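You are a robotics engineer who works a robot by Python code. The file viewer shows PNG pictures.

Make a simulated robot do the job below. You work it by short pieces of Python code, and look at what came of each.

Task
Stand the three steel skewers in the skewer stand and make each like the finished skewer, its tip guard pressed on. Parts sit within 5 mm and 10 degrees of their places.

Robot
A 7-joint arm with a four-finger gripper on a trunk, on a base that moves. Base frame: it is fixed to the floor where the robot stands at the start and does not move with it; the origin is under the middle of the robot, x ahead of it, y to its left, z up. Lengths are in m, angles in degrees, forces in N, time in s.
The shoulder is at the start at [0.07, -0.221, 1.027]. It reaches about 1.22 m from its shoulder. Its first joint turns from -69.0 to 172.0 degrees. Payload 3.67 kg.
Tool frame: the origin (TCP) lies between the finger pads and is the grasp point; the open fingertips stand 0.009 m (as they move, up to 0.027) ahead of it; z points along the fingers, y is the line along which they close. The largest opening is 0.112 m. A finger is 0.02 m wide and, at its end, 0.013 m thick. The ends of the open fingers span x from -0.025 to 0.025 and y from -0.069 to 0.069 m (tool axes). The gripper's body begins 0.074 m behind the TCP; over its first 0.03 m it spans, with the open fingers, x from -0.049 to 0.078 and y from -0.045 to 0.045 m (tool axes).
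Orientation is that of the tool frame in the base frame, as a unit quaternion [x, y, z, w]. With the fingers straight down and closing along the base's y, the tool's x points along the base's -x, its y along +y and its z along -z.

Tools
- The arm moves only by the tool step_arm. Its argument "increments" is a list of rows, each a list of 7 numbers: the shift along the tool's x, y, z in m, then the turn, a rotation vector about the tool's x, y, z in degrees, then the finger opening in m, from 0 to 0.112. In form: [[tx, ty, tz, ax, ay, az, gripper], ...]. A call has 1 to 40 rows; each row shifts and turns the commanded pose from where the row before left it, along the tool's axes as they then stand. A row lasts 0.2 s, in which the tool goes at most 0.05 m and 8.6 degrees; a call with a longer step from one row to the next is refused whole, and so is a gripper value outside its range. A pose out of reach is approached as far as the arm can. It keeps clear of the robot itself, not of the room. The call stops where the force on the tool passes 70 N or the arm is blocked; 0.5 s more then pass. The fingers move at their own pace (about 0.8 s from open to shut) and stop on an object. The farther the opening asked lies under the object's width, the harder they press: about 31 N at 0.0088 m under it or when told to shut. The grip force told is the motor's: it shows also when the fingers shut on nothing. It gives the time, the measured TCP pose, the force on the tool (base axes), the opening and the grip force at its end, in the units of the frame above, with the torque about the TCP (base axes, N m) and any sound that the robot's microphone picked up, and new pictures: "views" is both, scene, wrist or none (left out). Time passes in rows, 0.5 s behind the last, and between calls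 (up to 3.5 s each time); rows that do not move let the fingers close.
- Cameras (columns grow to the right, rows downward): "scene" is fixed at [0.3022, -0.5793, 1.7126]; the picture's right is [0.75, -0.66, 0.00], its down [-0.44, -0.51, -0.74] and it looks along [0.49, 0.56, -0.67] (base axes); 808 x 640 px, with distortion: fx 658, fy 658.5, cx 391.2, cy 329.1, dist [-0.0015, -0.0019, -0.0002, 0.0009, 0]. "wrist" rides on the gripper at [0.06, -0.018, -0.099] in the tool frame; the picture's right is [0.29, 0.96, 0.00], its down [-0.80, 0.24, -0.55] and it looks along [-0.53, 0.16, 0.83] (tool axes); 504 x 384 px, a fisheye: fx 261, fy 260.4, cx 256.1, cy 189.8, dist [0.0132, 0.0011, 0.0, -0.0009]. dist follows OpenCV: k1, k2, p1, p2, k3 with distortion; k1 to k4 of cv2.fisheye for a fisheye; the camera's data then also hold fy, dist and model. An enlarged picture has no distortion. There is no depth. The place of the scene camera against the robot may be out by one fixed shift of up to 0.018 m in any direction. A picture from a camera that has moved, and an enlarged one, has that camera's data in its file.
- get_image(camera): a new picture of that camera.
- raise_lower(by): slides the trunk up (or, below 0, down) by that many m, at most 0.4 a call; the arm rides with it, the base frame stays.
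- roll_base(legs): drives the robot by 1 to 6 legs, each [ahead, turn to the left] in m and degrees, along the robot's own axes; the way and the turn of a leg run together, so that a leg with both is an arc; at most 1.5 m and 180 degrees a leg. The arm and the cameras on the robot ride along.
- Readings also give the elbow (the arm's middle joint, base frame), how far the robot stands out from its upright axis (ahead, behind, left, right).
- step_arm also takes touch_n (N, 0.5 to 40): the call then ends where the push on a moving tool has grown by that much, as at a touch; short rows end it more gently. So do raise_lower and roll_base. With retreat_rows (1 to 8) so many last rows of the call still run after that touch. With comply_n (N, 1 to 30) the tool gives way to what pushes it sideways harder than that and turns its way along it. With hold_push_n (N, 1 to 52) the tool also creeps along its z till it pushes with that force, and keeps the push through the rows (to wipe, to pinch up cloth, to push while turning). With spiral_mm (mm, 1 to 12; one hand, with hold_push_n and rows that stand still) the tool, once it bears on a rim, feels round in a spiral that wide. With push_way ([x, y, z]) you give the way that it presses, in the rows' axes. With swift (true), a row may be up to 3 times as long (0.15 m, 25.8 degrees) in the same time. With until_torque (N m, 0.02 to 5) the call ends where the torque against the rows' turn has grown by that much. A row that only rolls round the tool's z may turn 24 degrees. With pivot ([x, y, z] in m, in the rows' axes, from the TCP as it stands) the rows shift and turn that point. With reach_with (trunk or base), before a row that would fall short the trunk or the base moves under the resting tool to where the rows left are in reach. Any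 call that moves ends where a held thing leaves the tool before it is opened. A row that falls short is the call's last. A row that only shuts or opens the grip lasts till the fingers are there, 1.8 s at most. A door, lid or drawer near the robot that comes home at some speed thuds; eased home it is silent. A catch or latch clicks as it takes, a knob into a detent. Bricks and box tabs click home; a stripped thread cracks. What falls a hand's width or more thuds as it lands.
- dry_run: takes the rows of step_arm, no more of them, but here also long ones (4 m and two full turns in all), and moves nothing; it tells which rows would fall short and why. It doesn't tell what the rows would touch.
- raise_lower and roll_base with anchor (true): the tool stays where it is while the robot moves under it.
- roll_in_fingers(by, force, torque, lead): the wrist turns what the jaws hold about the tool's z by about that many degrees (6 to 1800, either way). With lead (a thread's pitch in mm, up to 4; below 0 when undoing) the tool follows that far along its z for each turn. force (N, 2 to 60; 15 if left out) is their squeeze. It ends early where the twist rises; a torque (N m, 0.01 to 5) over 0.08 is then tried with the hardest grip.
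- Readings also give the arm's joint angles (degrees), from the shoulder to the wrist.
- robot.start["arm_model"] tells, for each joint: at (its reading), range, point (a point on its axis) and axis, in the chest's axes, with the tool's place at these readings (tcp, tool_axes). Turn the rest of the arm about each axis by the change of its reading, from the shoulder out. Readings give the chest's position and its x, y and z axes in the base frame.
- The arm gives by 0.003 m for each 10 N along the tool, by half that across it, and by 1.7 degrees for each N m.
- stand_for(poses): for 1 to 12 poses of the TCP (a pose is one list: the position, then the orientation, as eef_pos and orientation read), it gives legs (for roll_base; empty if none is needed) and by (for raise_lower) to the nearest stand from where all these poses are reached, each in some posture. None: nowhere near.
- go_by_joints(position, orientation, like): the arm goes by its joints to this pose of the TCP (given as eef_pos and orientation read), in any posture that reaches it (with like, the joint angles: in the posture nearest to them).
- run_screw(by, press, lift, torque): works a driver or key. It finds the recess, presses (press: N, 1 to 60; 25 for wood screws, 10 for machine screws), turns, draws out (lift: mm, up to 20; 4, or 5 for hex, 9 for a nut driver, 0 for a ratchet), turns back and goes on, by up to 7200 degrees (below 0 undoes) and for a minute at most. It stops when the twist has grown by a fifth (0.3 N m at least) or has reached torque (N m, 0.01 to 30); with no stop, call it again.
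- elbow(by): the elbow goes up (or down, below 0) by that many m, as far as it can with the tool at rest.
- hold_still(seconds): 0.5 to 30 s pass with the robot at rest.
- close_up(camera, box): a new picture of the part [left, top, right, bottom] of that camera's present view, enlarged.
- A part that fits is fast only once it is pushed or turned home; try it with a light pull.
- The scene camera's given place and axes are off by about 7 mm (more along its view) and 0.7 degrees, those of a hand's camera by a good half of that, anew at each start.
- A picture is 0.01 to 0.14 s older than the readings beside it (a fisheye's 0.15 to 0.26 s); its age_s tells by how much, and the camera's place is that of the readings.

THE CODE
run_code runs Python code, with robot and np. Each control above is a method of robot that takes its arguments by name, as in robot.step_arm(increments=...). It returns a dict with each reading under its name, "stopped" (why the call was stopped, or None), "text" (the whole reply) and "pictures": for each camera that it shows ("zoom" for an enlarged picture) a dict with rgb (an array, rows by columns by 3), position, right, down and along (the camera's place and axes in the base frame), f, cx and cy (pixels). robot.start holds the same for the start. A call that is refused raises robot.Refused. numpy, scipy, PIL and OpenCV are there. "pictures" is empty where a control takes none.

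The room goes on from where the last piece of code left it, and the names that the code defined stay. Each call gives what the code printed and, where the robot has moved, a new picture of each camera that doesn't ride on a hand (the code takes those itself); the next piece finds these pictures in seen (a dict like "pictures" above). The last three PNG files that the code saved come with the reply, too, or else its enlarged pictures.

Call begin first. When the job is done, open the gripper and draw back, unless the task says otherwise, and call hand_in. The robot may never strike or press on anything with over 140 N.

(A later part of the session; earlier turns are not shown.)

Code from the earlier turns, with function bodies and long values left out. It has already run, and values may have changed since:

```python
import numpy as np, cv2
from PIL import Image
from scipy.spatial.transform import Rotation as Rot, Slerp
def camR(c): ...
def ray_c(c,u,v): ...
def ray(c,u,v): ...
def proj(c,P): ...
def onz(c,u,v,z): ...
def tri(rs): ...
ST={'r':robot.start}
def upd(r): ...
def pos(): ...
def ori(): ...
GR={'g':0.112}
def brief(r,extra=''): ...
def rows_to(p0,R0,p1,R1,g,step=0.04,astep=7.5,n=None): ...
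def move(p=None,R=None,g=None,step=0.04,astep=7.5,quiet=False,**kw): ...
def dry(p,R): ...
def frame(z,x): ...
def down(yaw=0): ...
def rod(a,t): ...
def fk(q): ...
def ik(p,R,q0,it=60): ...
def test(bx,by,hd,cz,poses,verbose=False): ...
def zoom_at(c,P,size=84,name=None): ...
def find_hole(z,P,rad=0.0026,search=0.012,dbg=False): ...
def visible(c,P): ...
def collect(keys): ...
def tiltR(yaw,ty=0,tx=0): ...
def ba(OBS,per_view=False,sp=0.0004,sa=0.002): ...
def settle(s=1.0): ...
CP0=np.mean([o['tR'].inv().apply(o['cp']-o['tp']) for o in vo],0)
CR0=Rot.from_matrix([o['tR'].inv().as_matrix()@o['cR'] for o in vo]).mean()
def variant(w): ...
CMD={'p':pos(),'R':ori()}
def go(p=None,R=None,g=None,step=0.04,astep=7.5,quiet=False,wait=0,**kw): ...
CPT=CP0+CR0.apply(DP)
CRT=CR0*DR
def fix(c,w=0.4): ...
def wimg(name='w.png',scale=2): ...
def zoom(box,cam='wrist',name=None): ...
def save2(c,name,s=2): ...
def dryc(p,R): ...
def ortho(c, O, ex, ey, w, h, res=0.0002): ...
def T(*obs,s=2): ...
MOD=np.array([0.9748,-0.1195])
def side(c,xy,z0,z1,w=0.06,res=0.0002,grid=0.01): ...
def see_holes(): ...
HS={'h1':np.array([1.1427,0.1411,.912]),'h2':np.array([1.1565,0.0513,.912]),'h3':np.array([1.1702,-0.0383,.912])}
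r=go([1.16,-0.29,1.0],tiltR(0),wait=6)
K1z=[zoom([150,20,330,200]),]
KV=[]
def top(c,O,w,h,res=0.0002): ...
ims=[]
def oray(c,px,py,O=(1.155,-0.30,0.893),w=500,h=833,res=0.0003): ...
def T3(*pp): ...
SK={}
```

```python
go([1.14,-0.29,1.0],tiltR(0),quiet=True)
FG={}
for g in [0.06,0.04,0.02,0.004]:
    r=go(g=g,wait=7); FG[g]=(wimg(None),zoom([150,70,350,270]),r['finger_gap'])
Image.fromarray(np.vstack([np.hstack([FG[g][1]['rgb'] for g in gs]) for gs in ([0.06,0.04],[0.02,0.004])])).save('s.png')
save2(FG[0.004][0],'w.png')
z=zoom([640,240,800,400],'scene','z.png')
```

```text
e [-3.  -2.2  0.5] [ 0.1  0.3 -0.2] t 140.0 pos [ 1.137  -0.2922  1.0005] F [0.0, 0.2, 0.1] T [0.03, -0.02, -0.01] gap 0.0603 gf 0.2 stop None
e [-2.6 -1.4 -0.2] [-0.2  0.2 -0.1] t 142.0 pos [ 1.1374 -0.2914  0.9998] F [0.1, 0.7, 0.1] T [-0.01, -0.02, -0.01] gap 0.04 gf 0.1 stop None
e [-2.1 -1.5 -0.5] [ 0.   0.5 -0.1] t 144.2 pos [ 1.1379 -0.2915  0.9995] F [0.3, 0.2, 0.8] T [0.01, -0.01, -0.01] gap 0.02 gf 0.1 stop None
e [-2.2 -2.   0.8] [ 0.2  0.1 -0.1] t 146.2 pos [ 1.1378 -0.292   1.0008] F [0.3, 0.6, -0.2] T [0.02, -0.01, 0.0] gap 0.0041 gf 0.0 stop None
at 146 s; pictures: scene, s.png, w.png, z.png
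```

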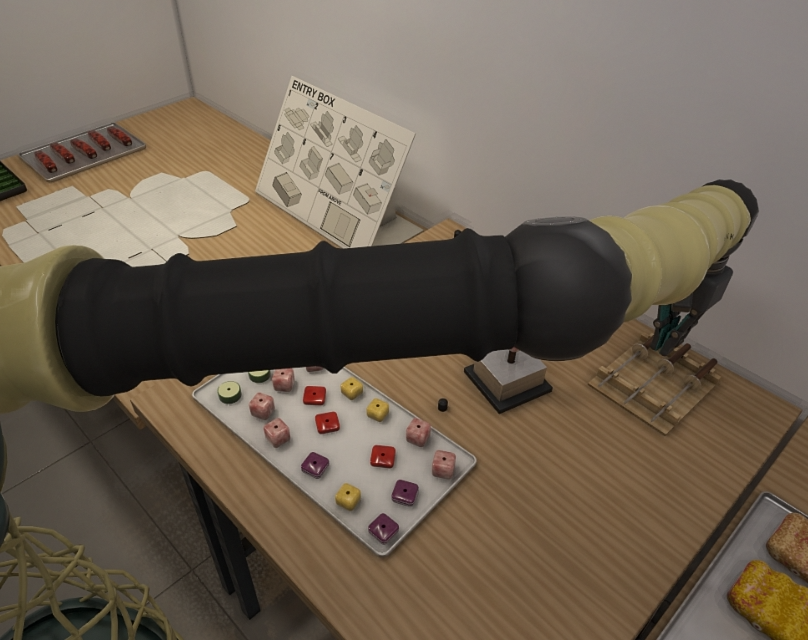

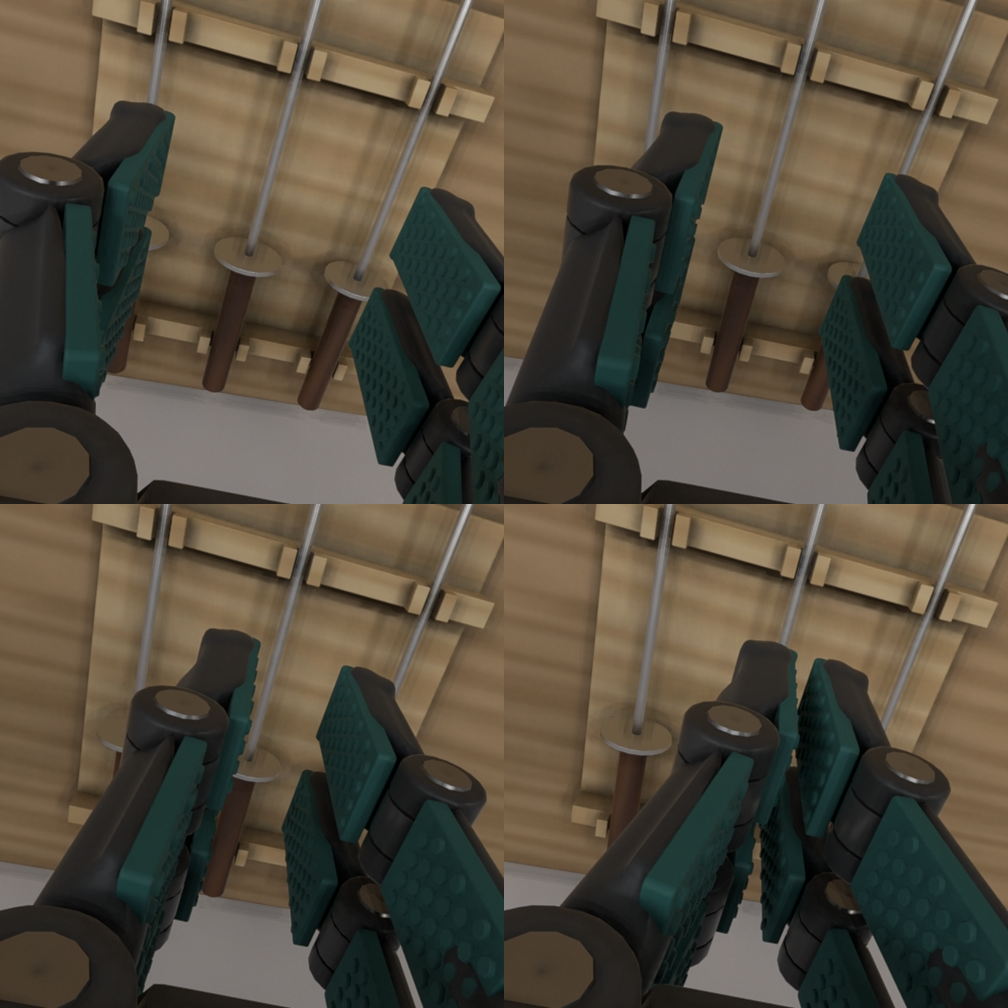

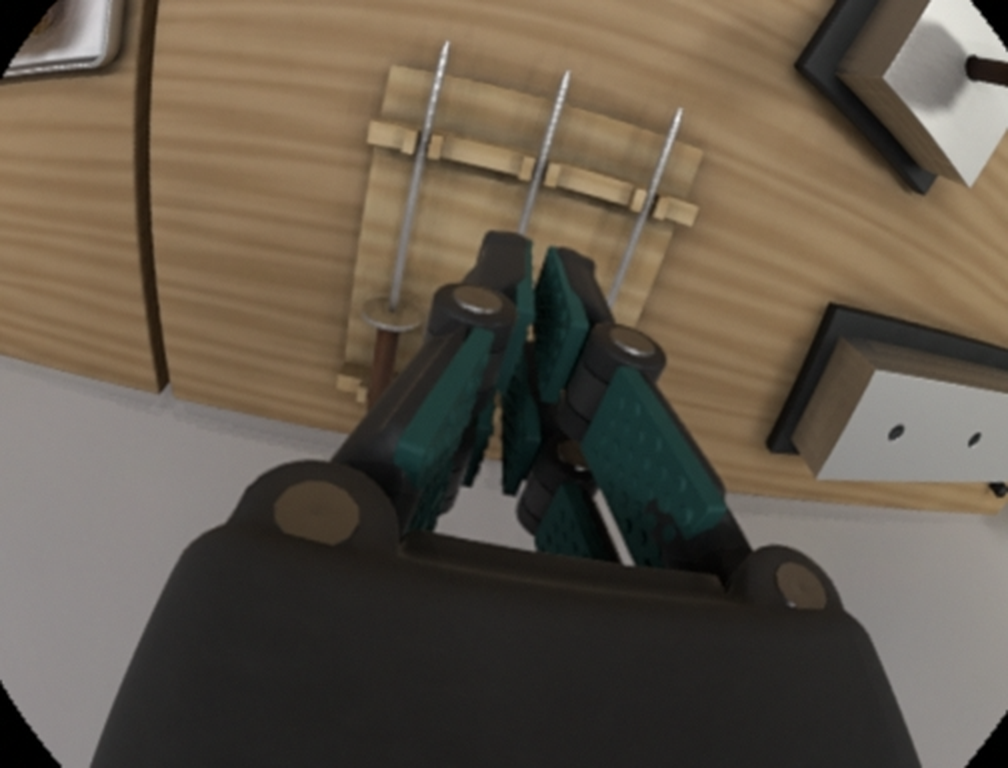

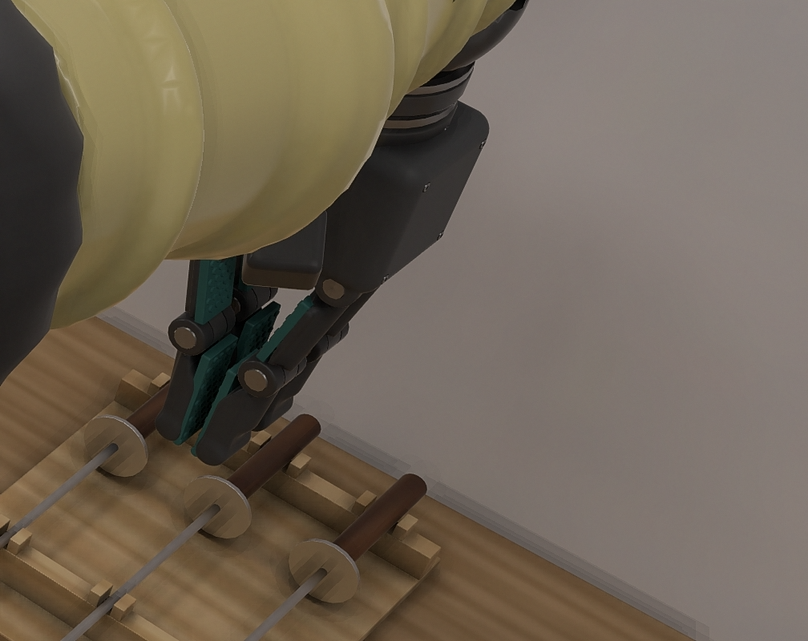

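```python
def tray_(c,u,v): return CRT.apply(ray_c(c,u,v))
def onx(c,u,v,x):
    d=tray_(c,u,v); return CPT+d*(x-CPT[0])/d[0]
def ontz(c,u,v,z):
    d=tray_(c,u,v); return CPT+d*(z-CPT[2])/d[2]
def tproj(c,P):
    c2=dict(c);M=CRT.as_matrix();c2.update(position=CPT,right=M[:,0],down=M[:,1],along=M[:,2]);return proj(c2,P)
for g,off,pl,pr,bl,br in [(0.06,(0,0),(175,114),(420,189),(128,187),(482,290)),(0.04,(504,0),(722,124),(885,175),(694,183),(932,270)),(0.02,(0,504),(260,642),(342,668),(249,705),(378,762)),(0.004,(504,504),(797,652),(813,660),(795,705),(843,758))]:
    z=FG[g][1];f=lambda p,x=0.025:onx(z,p[0]-off[0],p[1]-off[1],x)*1e3
    print(g,'tipL',f(pl).round(1),'tipR',f(pr).round(1),'baseL',f(bl).round(1),'baseR',f(br).round(1))
z=FG[0.04][1]
print('inner tip corner near finger',onx(z,857-504,240,0.005)*1e3,'far finger',onx(z,842-504,277,-0.005)*1e3,onx(z,820-504,333,-0.025)*1e3)
for u,v in [(857,240),(842,277),(820,333)]: print(ontz(z,u-504,v,0.026)*1e3)
go(g=0.016,wait=5)
zz=zoom([215,100,315,200]);save2(zz,'z.png')
```

```text
0.06 tipL [ 25.  -29.6  22.6] tipR [25.  29.9 20.4] baseL [ 25.  -31.3 -22. ] baseR [ 25.   30.8 -24.9]
0.04 tipL [ 25.  -19.8  24.5] tipR [25.  20.3 22.3] baseL [ 25.  -22.1 -13.6] baseR [ 25.   21.1 -22.7]
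0.02 tipL [25.  -9.7 23.3] tipR [25.  10.3 21.9] baseL [ 25.  -11.4 -14.3] baseR [ 25.   11.6 -23.3]
0.004 tipL [25.  -1.7 23.1] tipR [25.   2.1 20.7] baseL [25.  -3.4 -9. ] baseR [ 25.    4.3 -25.8]
inner tip corner near finger [ 5.     21.4721 26.7505] far finger [-5.     20.6162 23.4544] [-25.      21.4348  24.7195]
[ 5.3295 21.2449 26.    ]
[-6.3358 21.3895 26.    ]
[-25.8553  21.8279  26.    ]
e [-1.9 -2.2  1. ] [ 0.2  0.2 -0.1] t 147.8 pos [ 1.1381 -0.2922  1.001 ] F [-0.2, -0.2, -0.1] T [-0.03, -0.01, 0.0] gap 0.0162 gf 0.0 stop None
at 148 s; pictures: scene, z.png
```

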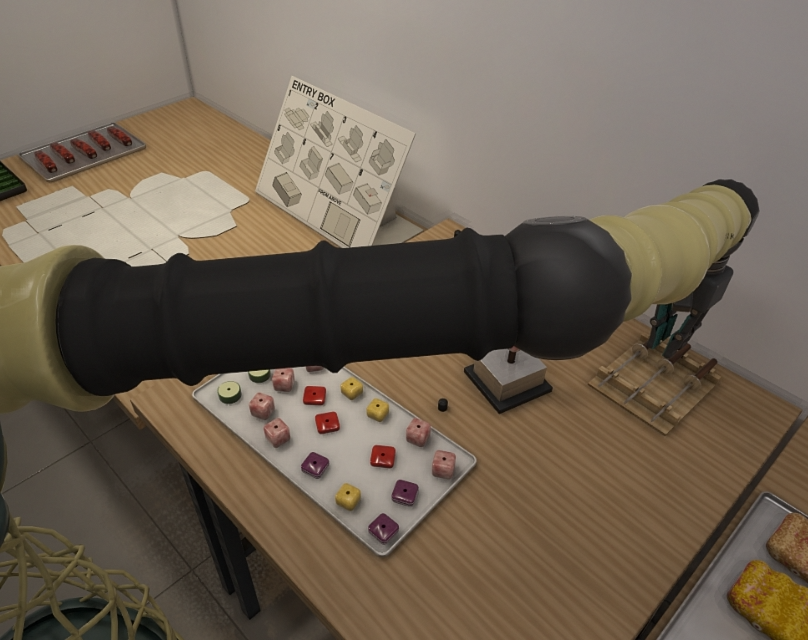

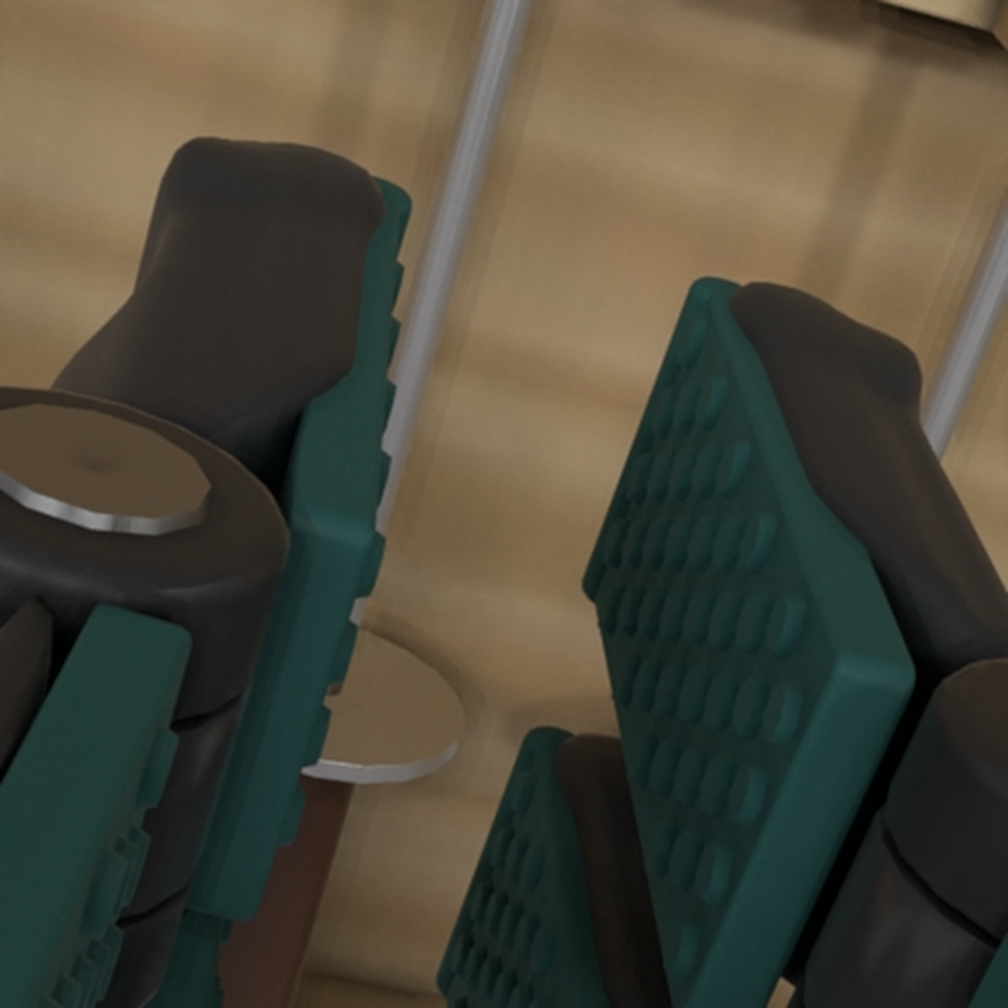

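```python
def meas():
    c=wimg(None); Rm=Rot.from_matrix(camR(c))*CRT.inv(); 
    # tool pose from both readings
    Rr=Rot.from_matrix(c['rawR'])*CR0.inv(); pr=c['rawp']-Rr.apply(CP0)
    return 0.5*(pr+pos()),Rot.from_quat([Rr.as_quat(),ori().as_quat()]).mean(),c
def sync(a=0.7,verbose=True):
    p,R,c=meas(); e=p-CMD['p']; er=(R*CMD['R'].inv()).as_rotvec()
    CMD['p']=CMD['p']+a*e; CMD['R']=Rot.from_rotvec(a*er)*CMD['R']
    if verbose: print('sync',(e*1e3).round(1),np.degrees(er).round(2))
    return c
def goto(p,R=None,g=None,n=1,a=0.7,**kw):
    R=CMD['R'] if R is None else R
    r=go(p,R,g,wait=4,quiet=True,**kw)
    for i in range(n):
        if r['stopped']: return r
        sync(a); r=go(p,R,wait=4,quiet=True,**kw)
    brief(r);return r
def placeR(az): return frame([np.cos(np.radians(az)),np.sin(np.radians(az)),0],[0,0,1])
q=ST['r']['joint angles'];Rb=Rot.from_euler('z',29.8,degrees=True);CH=np.array(ST['r']['chest position'])
def ikw(p,R,q0):
    Rb=Rot.from_matrix(np.array(ST['r']['chest axes']).T);CH=np.array(ST['r']['chest position'])
    q,e,ps=ik(Rb.inv().apply(np.array(p)-CH),(Rb.inv()*R).as_matrix(),q0,60); return q,e,Rb.apply(ps)+CH
for az in [-40,-25,0]:
  for k in HS:
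    for q0 in ([90,40,10,90,-40,50,100],):
        q,e,ps=ikw(HS[k]+[0,0,0.07],placeR(az),q0);print(az,k,q.round(0),round(e,4),'elbow',ps[3].round(2),'wrist',ps[5].round(2))
```

```text
-40 h1 [ 76.  41.  73.  76.   2. 106. 118.] 0.0 elbow [ 0.78 -0.1   1.2 ] wrist [0.97 0.28 0.98]
-40 h2 [ 74.  50.  77.  79.  -2. 102. 117.] 0.0 elbow [ 0.76 -0.17  1.2 ] wrist [0.99 0.19 0.98]
-40 h3 [ 73.  57.  77.  81.  -4.  96. 117.] 0.0 elbow [ 0.74 -0.23  1.21] wrist [1.   0.1  0.98]
-25 h1 [ 69.  49.  83.  85. -12.  94. 112.] 0.0 elbow [ 0.76 -0.17  1.17] wrist [0.94 0.23 0.98]
-25 h2 [ 70.  56.  81.  87. -12.  90. 115.] 0.0 elbow [ 0.74 -0.23  1.19] wrist [0.96 0.14 0.98]
-25 h3 [ 71.  63.  78.  87. -13.  84. 118.] 0.0 elbow [ 0.72 -0.28  1.21] wrist [0.97 0.06 0.98]
0 h1 [ 70.  58.  80.  92. -24.  71. 117.] 0.0 elbow [ 0.73 -0.25  1.19] wrist [0.92 0.14 0.98]
0 h2 [ 71.  65.  77.  93. -26.  65. 121.] 0.0 elbow [ 0.71 -0.3   1.22] wrist [0.94 0.05 0.98]
0 h3 [ 72.  71.  75.  91. -30.  59. 127.] 0.0 elbow [ 0.68 -0.35  1.23] wrist [ 0.95 -0.04  0.98]
at 148 s; pictures: none, as the robot has not moved
```

```python
TILT=np.radians(15)
def pick_pose(n):
    tip,disc=SK[n];h=(disc-tip);h[2]=0;h/=np.linalg.norm(h)
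    R=frame(h*np.sin(TILT)+np.array([0,0,-1])*np.cos(TILT),-h)
    G=disc-h*0.033;G[2]=0.8866
    return G-R.apply([0,0,0.015]),R,h
p,R,h=pick_pose('s1')
go(p+[0,0,0.08],R,g=0.022,quiet=True)
r=goto(p+[0,0,0.03],R,n=2);print(r['joint angles'],r['elbow'])
c=wimg();z=zoom([200,50,330,180]);
def mark(z,pts,s=2,col=(0,255,0)):
    im=np.array(Image.fromarray(z['rgb']).resize((z['rgb'].shape[1]*s,z['rgb'].shape[0]*s),Image.LANCZOS))
    for u,v in pts: cv2.circle(im,(int(round((u+.5)*s-.5)),int(round((v+.5)*s-.5))),2,col,-1)
    return im
Image.fromarray(mark(z,proj(z,np.linspace(*SK['s1'],14)))).save('z.png')
```

```text
sync [-1.4 -2.   0.4] [0.01 0.31 0.02]
sync [-1.1 -0.3 -0.1] [ 0.13  0.12 -0.06]
 t 152.5 pos [ 1.151  -0.2367  0.9311] F [0.2, 0.4, -0.3] T [-0.04, 0.0, 0.0] gap 0.022 gf 0.1 stop None
[110.5, 71.8, 38.5, 68.0, -78.0, -49.1, 20.9] [0.6571, -0.3214, 1.3692]
at 153 s; pictures: scene, w.png, z.png
```

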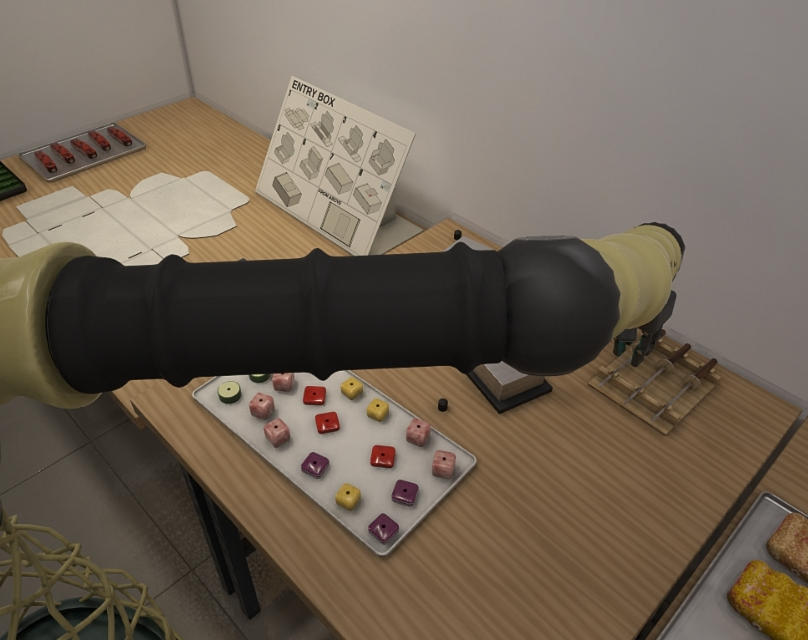

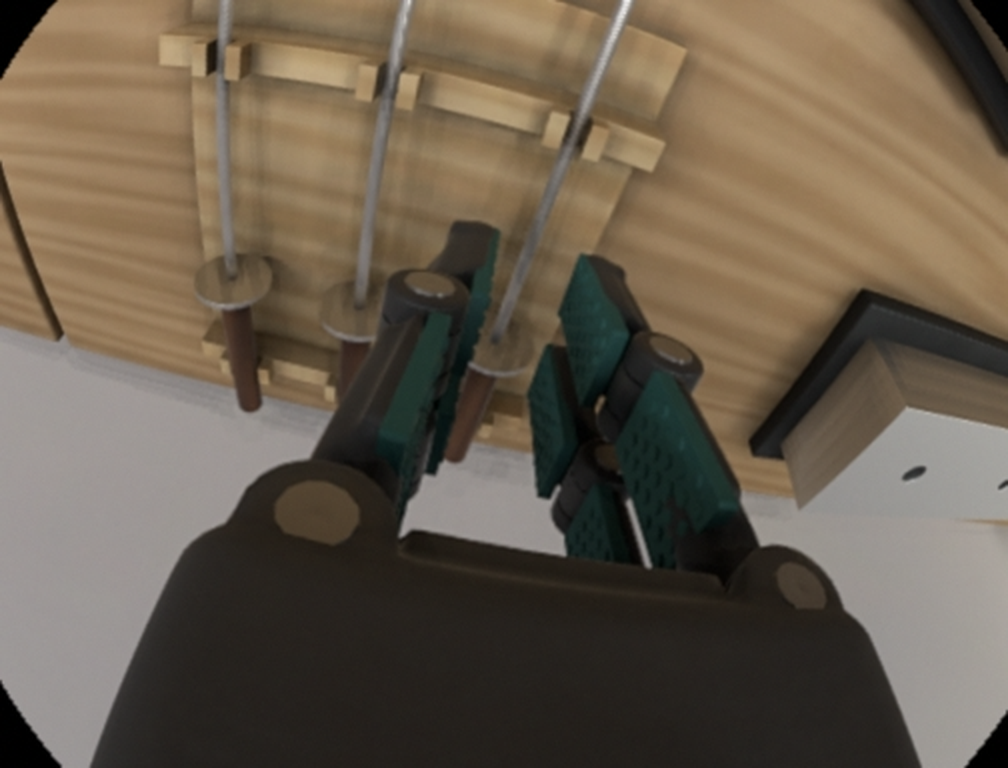

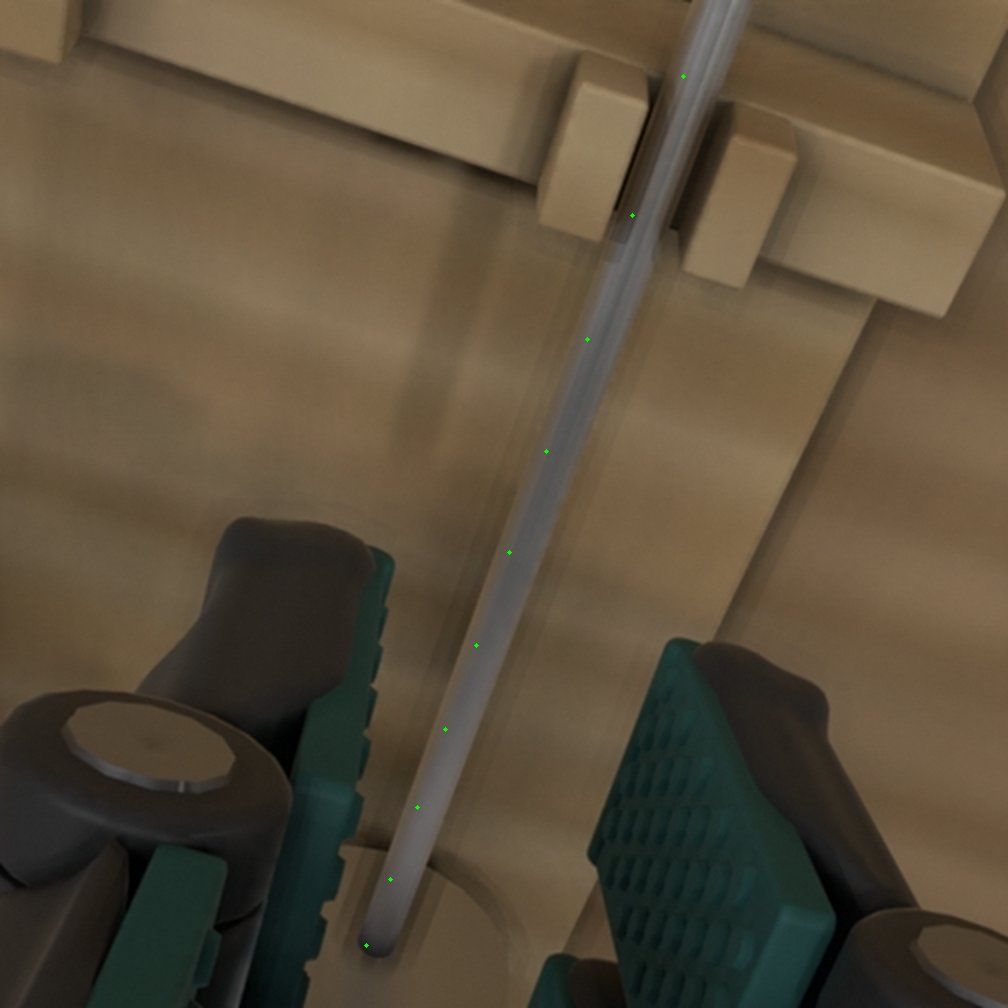

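```python
p=p+[0,0.001,0]
r=go(p,R,step=0.006,touch_n=4,wait=3)
c=wimg(None);z=zoom([200,30,350,180])
# marks: the tool's mid-plane along the expected rod line
ht=R.inv().apply(h)
Image.fromarray(mark(z,tproj(z,[np.array([0,0,0.015])+ht*s for s in np.arange(-0.07,0.04,0.01)]))).save('z.png')
```

```text
e [-0.5 -0.4  0.2] [ 0.1  0.2 -0.1] t 154.5 pos [ 1.1511 -0.2366  0.9013] F [-0.5, 0.3, -0.3] T [0.0, 0.0, 0.01] gap 0.022 gf 0.0 stop None
at 155 s; pictures: scene, z.png
```

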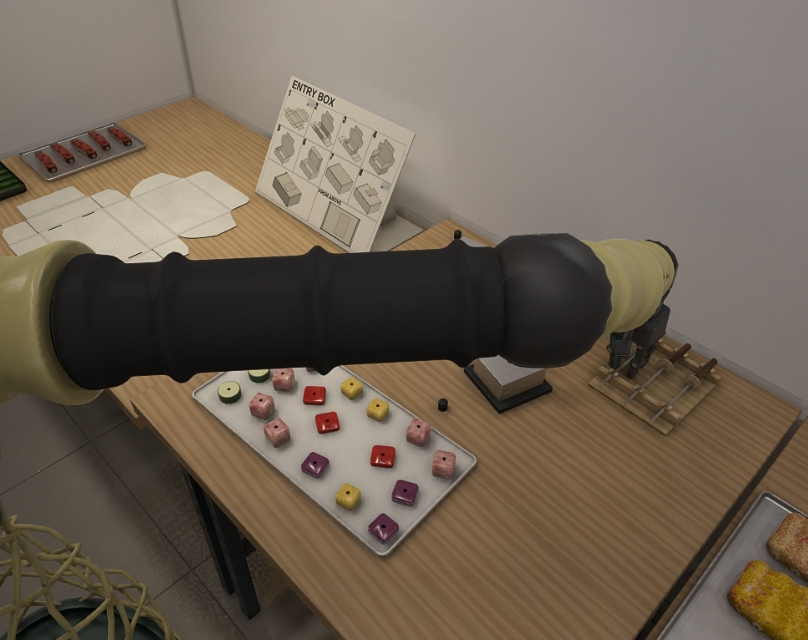

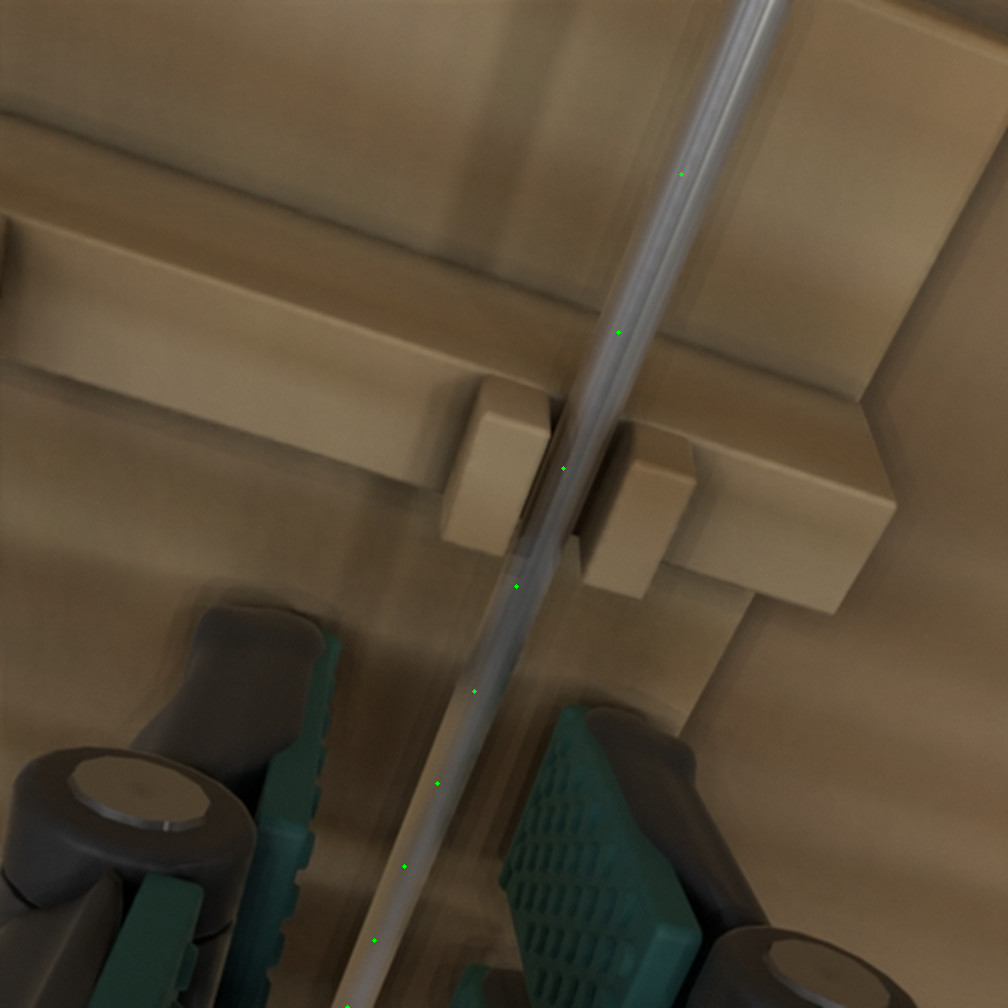

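```python
r=go(g=0.008,wait=2)
r=go(g=0.0,wait=5)
pm,Rm,c=meas(); print(pm-CMD['p'],np.degrees((Rm*CMD['R'].inv()).as_rotvec()))
z1=zoom([200,30,350,180])
r=go(p+[0,0,0.03],step=0.006)
r=go(p+[0,0,0.10],wait=4)
z2=zoom([200,30,350,180])
pts=[np.array([0,0,0.015])+ht*s for s in np.arange(-0.07,0.04,0.01)]
Image.fromarray(np.hstack([mark(z,tproj(z,pts),1) for z in (z1,z2)])).save('z.png')
c=wimg()
```

```text
e [-0.4 -0.3  0.5] [0.  0.2 0. ] t 155.8 pos [ 1.1512 -0.2365  0.9016] F [0.2, 0.1, -0.4] T [-0.01, -0.02, 0.01] gap 0.0083 gf 0.0 stop None
e [ 0.  -0.8  0.5] [ 0.  -0.1  0.1] t 157.3 pos [ 1.1516 -0.237   0.9016] F [0.5, 0.4, 0.0] T [0.01, 0.02, 0.05] gap 0.0037 gf 27.9 stop None
[ 0.0002 -0.0017  0.0003] [ 0.0415 -0.1008  0.1029]
e [-0.4 -1.2  1. ] [-0.1 -0.1  0.1] t 159.0 pos [ 1.1512 -0.2374  0.9321] F [0.4, 0.2, -1.3] T [0.02, 0.0, 0.02] gap 0.0037 gf 28.0 stop None
e [-0.3  0.6  0.1] [-0.1 -0.2  0.1] t 161.0 pos [ 1.1513 -0.2356  1.0012] F [-0.5, -0.3, -1.8] T [0.01, 0.0, 0.01] gap 0.0037 gf 28.0 stop None
at 161 s; pictures: scene, z.png, w.png
```

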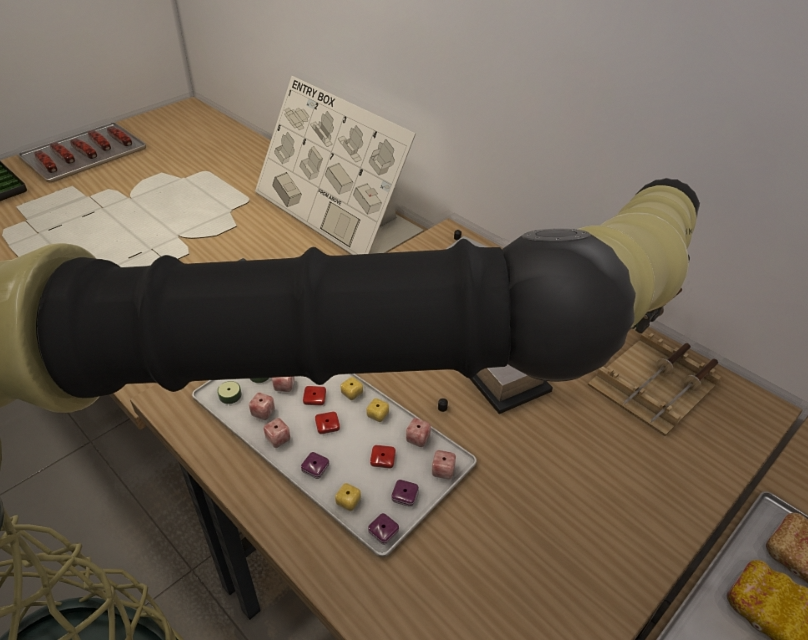

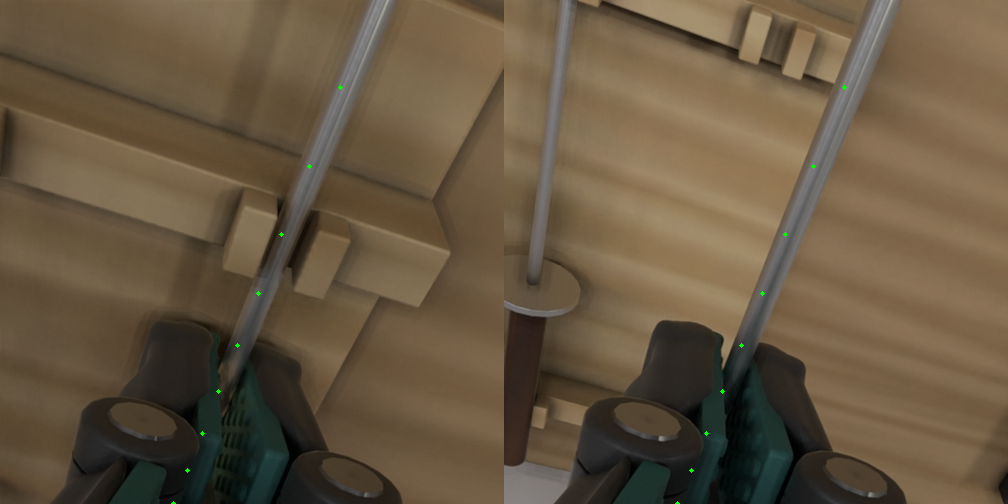

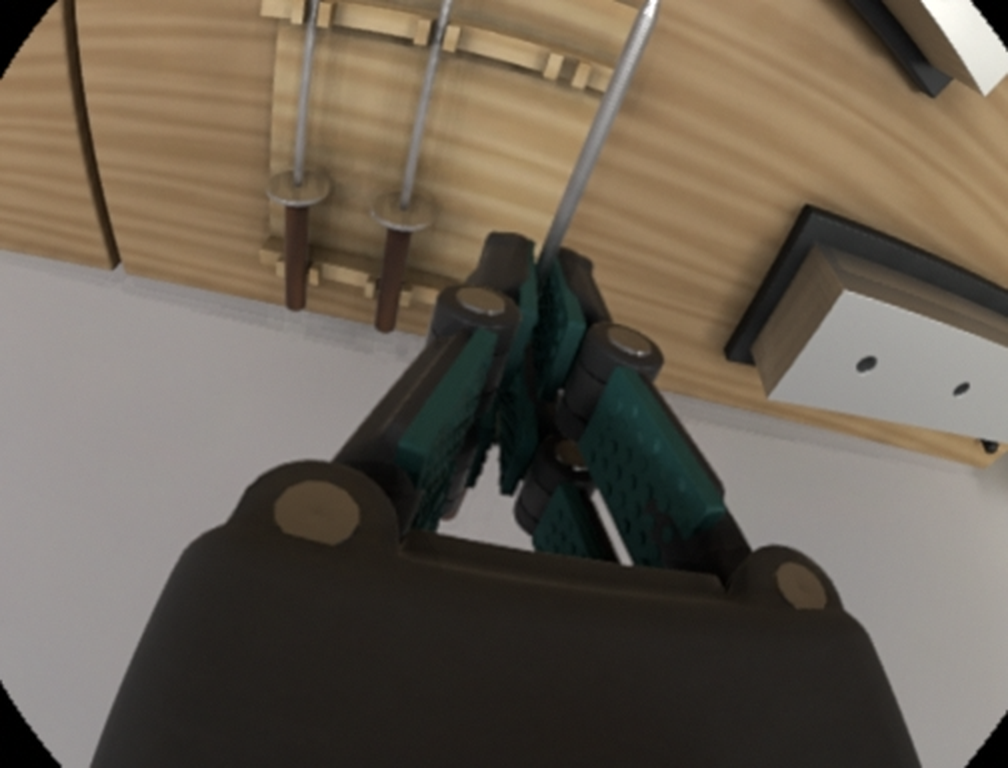

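```python
HT=np.array([-np.cos(TILT),0,np.sin(TILT)])
def placeR(az):
    a=np.array([np.cos(np.radians(az)),np.sin(np.radians(az)),0])
    return frame(a*np.cos(TILT)+np.array([0,0,-np.sin(TILT)]),[0,0,1])
print(placeR(-25).apply(HT))
go([1.12,-0.237,1.2],quiet=True)
r=go([1.02,0.0,1.25]);print(r['joint angles'],r['elbow'])
def arm_pts(q=None):
    q=ST['r']['joint angles'] if q is None else q
    Rb=Rot.from_matrix(np.array(ST['r']['chest axes']).T);CH=np.array(ST['r']['chest position'])
    P,M,ps,_=fk(q);return Rb.apply(P)+CH,Rb.as_matrix()@M,Rb.apply(ps)+CH
def clear_model(q=None):
    P,M,ps=arm_pts(q); s=np.linspace(ps[3],ps[5],30); s2=np.linspace(ps[5],P-M[:,2]*0.07,12);s=np.r_[s,s2]
    m=np.c_[np.tile(MOD,(20,1)),np.linspace(0.9,1.085,20)]
    return np.linalg.norm(s[:,None]-m[None],axis=2).min()
pB=np.array([1.10,0.05,1.25]);RB=placeR(-25)
print(np.degrees((CMD['R'].inv()*RB).as_rotvec()))
print(dryc(pB,RB))
for q0 in ([100,40,40,90,-20,70,110],[110,30,10,90,20,60,60]):
  for pp in (pB,HS['h3']+[0,0,0.075]):
    q,e,ps=ikw(pp,RB,q0);print(q.round(0),round(e,4),ps[3].round(2),ps[5].round(2),clear_model(q))
```

```text
[ 0. -0. -1.]
e [-6.  10.5 -0.1] [-0.8 -0.4 -0.1] t 165.2 pos [1.014  0.0105 1.2499] F [0.9, -0.2, -0.7] T [0.01, 0.07, 0.01] gap 0.0037 gf 28.0 stop None
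[143.1, 69.8, 39.1, 97.9, -86.3, -78.7, 49.9] [0.6209, -0.3324, 1.4672]
[  79.5266   26.6058 -137.7441]
every row is in reach
[113.  66.  59. 106.  21.  88. 102.] 0.0 [ 0.68 -0.28  1.4 ] [0.91 0.14 1.31] 0.2772211252355273
[ 80.  65.  71.  87.   5.  73. 115.] 0.0 [ 0.7  -0.27  1.27] [0.98 0.05 1.04] 0.11537422201171253
[117.  65.  54. 106.  23.  88. 104.] 0.0 [ 0.68 -0.27  1.42] [0.91 0.14 1.31] 0.2772211252355272
[ 83.  65.  67.  87.   6.  73. 117.] 0.0 [ 0.7  -0.26  1.28] [0.98 0.05 1.04] 0.11605567006795367
at 165 s; pictures: scene
```

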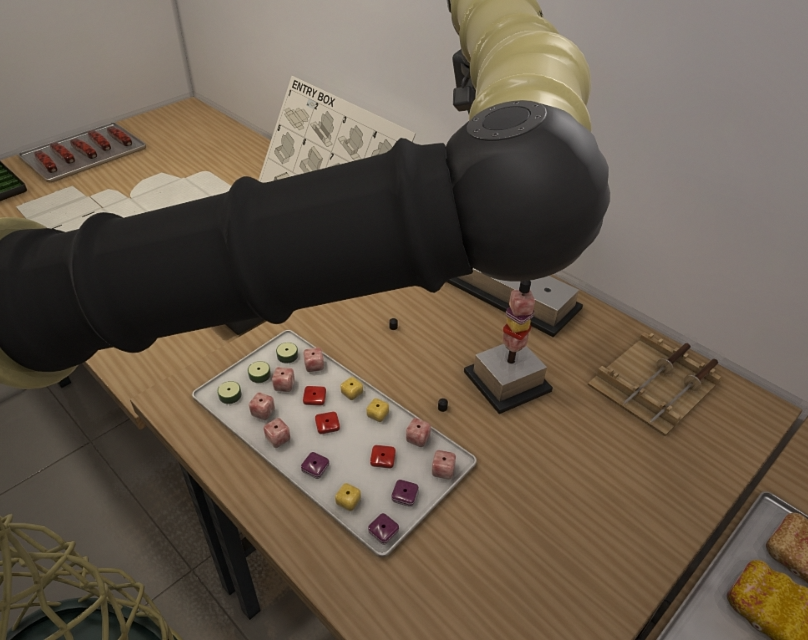

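```python
def rows_to(p0,R0,p1,R1,g,step=0.04,astep=7.5,n=None):
    dR=(R0.inv()*R1).as_rotvec(); d=np.array(p1)-p0
    if n is None:
        m=max(np.linalg.norm(d)/step,np.degrees(np.linalg.norm(dR))/astep)
        n=max(1,int(np.ceil(m)))
        if n>=2 and (step>0.012):
            n+=3; w=np.minimum(np.minimum(np.arange(1,n+1),np.arange(n,0,-1))/4,1.0)
            while w.max()/w.sum()*m>1: n+=1; w=np.minimum(np.minimum(np.arange(1,n+1),np.arange(n,0,-1))/4,1.0)
        else: w=np.ones(n)
    else: w=np.ones(n)
    w=w/w.sum();rows=[];R=R0
    for f in w:
        t=R.inv().apply(d*f); rows.append([*map(float,t),*map(float,np.degrees(dR*f)),float(g)]); R=R*Rot.from_rotvec(dR*f)
    return rows
def dryp(way):
    rows=[];p0,R0=CMD['p'],CMD['R'];n=max(1,40//len(way))
    for p,R in way: rows+=rows_to(p0,R0,np.array(p,float),R,GR['g'],n=n);p0,R0=np.array(p,float),R
    return robot.dry_run(increments=rows)['text']
settle(0.5);sync()
pB=np.array([1.08,0.03,1.25])
print(dryp([(pB,RB),(HS['h3']+[0,0,0.07],RB)]))
r=go(pB,RB,astep=6,wait=3);print(r['joint angles'],r['elbow'])
c=wimg()
```

```text
sync [ 3.1 -5.1 -6.9] [ 0.11  0.03 -0.34]
every row is in reach
e [-2.5  6.3  2.5] [-0.3 -0.1  0.1] t 173.2 pos [1.0775 0.0363 1.2525] F [-0.3, 0.7, -1.1] T [0.01, 0.04, -0.03] gap 0.0037 gf 28.5 stop None
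[144.3, 41.5, 7.3, 109.5, -142.4, -72.8, -48.9] [0.6485, -0.1519, 1.6239]
at 173 s; pictures: scene, w.png
```

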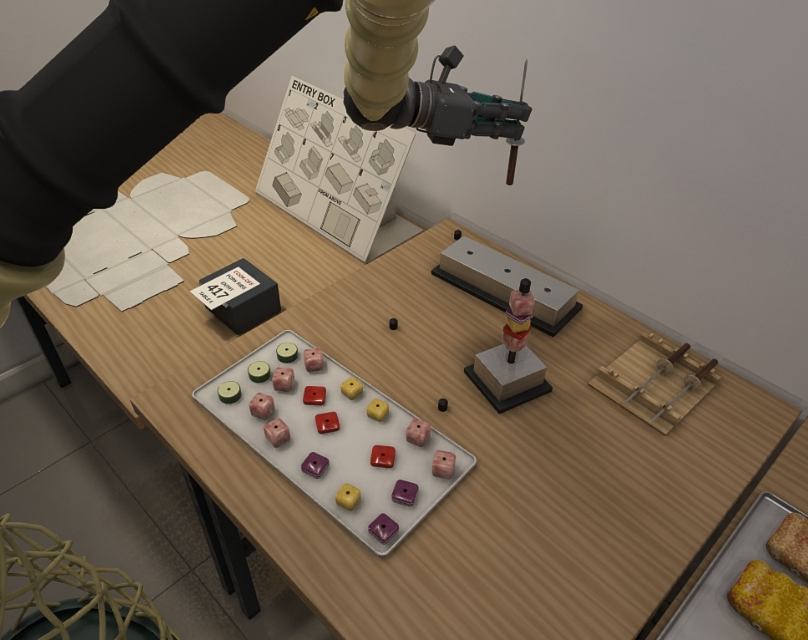

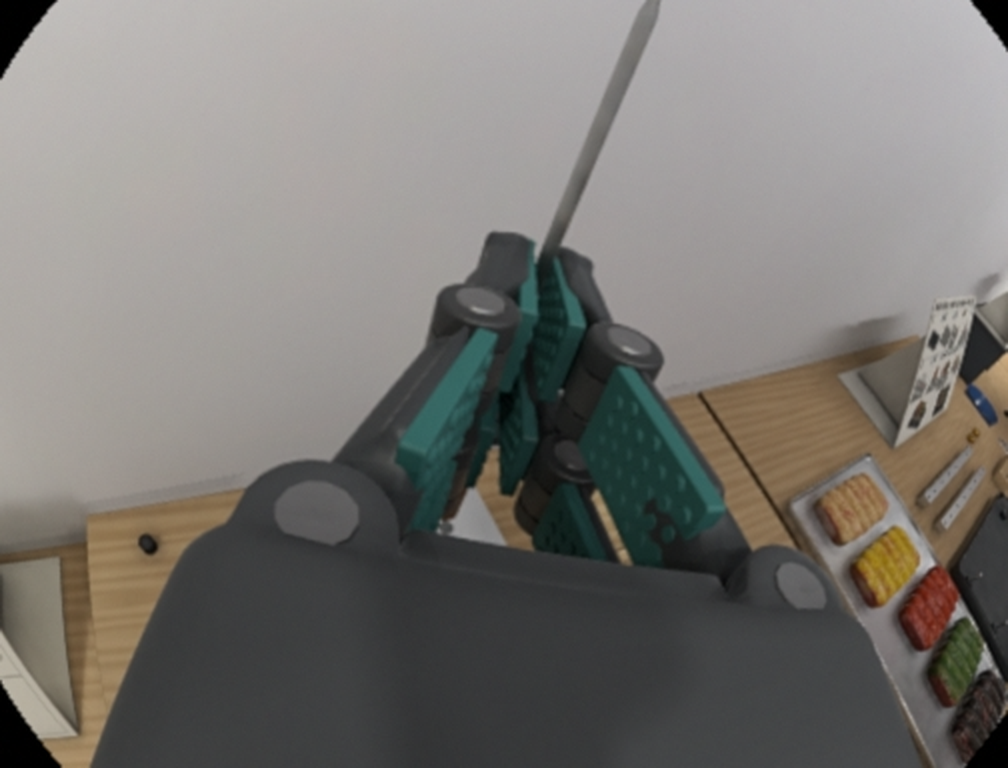

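```python
for i in range(4):
    r=settle(0.5);print((pos()-CMD['p'])*1e3)
sync()
HE=np.array([0,0,0.015])+HT*0.1105
def tcp_for(pt_tool,P,R): return np.array(P)-R.apply(pt_tool)
p1=tcp_for(HE,HS['h3']+[0,0,0.08],RB)
r=go(p1,RB,step=0.03,wait=3);print(r['joint angles'],r['elbow'],clear_model())
```

```text
[-2.6  6.4  2.5]
[-2.6  6.4  2.5]
[-2.7  6.4  2.5]
[-2.7  6.4  2.6]
sync [-2.3  6.   3.1] [-0.28 -0.19  0.15]
e [0.3 0.3 2. ] [-0.3 -0.1  0.1] t 177.7 pos [ 1.1574 -0.0319  1.1084] F [0.3, -0.2, -0.5] T [0.02, 0.01, -0.01] gap 0.0037 gf 27.8 stop None
[127.0, 45.1, 7.9, 95.6, -152.6, -65.9, -41.2] [0.7157, -0.145, 1.5219] 0.16698862569229922
at 178 s; pictures: scene
```

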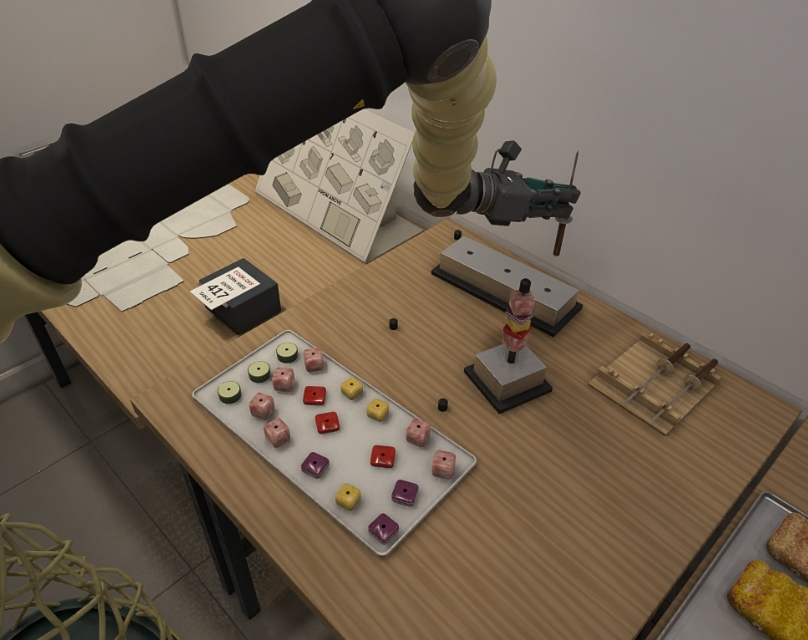

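```python
p1=tcp_for(HE,HS['h3']+[0,0,0.012],RB)
r=goto(p1,RB,n=2,step=0.02)
p1=tcp_for(HE,HS['h3']+[0,0,0.006],RB)
r=goto(p1,RB,n=1,step=0.003)
print(r['joint angles'],r['elbow'],clear_model())
zs=zoom([520,260,580,308],'scene','z.png')
c=wimg(None);zw=zoom([190,205,274,289]);
Image.fromarray(mark(zw,np.r_[tproj(zw,[HE]),proj(zw,[HS['h3']])])).save('zw.png')
zs2=zoom([480,170,620,310],'scene','z2.png')
```

```text
sync [0.1 1.5 1.6] [-0.3  -0.13  0.16]
sync [ 0.3 -0.1  0.2] [ 0.08  0.22 -0.33]
 t 182.2 pos [ 1.1563 -0.0326  1.0379] F [-0.3, -0.4, -0.2] T [0.02, 0.02, 0.02] gap 0.0037 gf 27.5 stop None
sync [-0.3  0.8 -0.2] [-0.23 -0.1   0.21]
 t 184.8 pos [ 1.1554 -0.0342  1.0329] F [0.0, 0.0, -0.8] T [-0.01, 0.0, 0.03] gap 0.0037 gf 27.6 stop None
[118.4, 44.7, 10.2, 92.5, -155.4, -66.8, -36.1] [0.7351, -0.1296, 1.4715] 0.1546536178081326
at 185 s; pictures: scene, z.png, zw.png, z2.png
```

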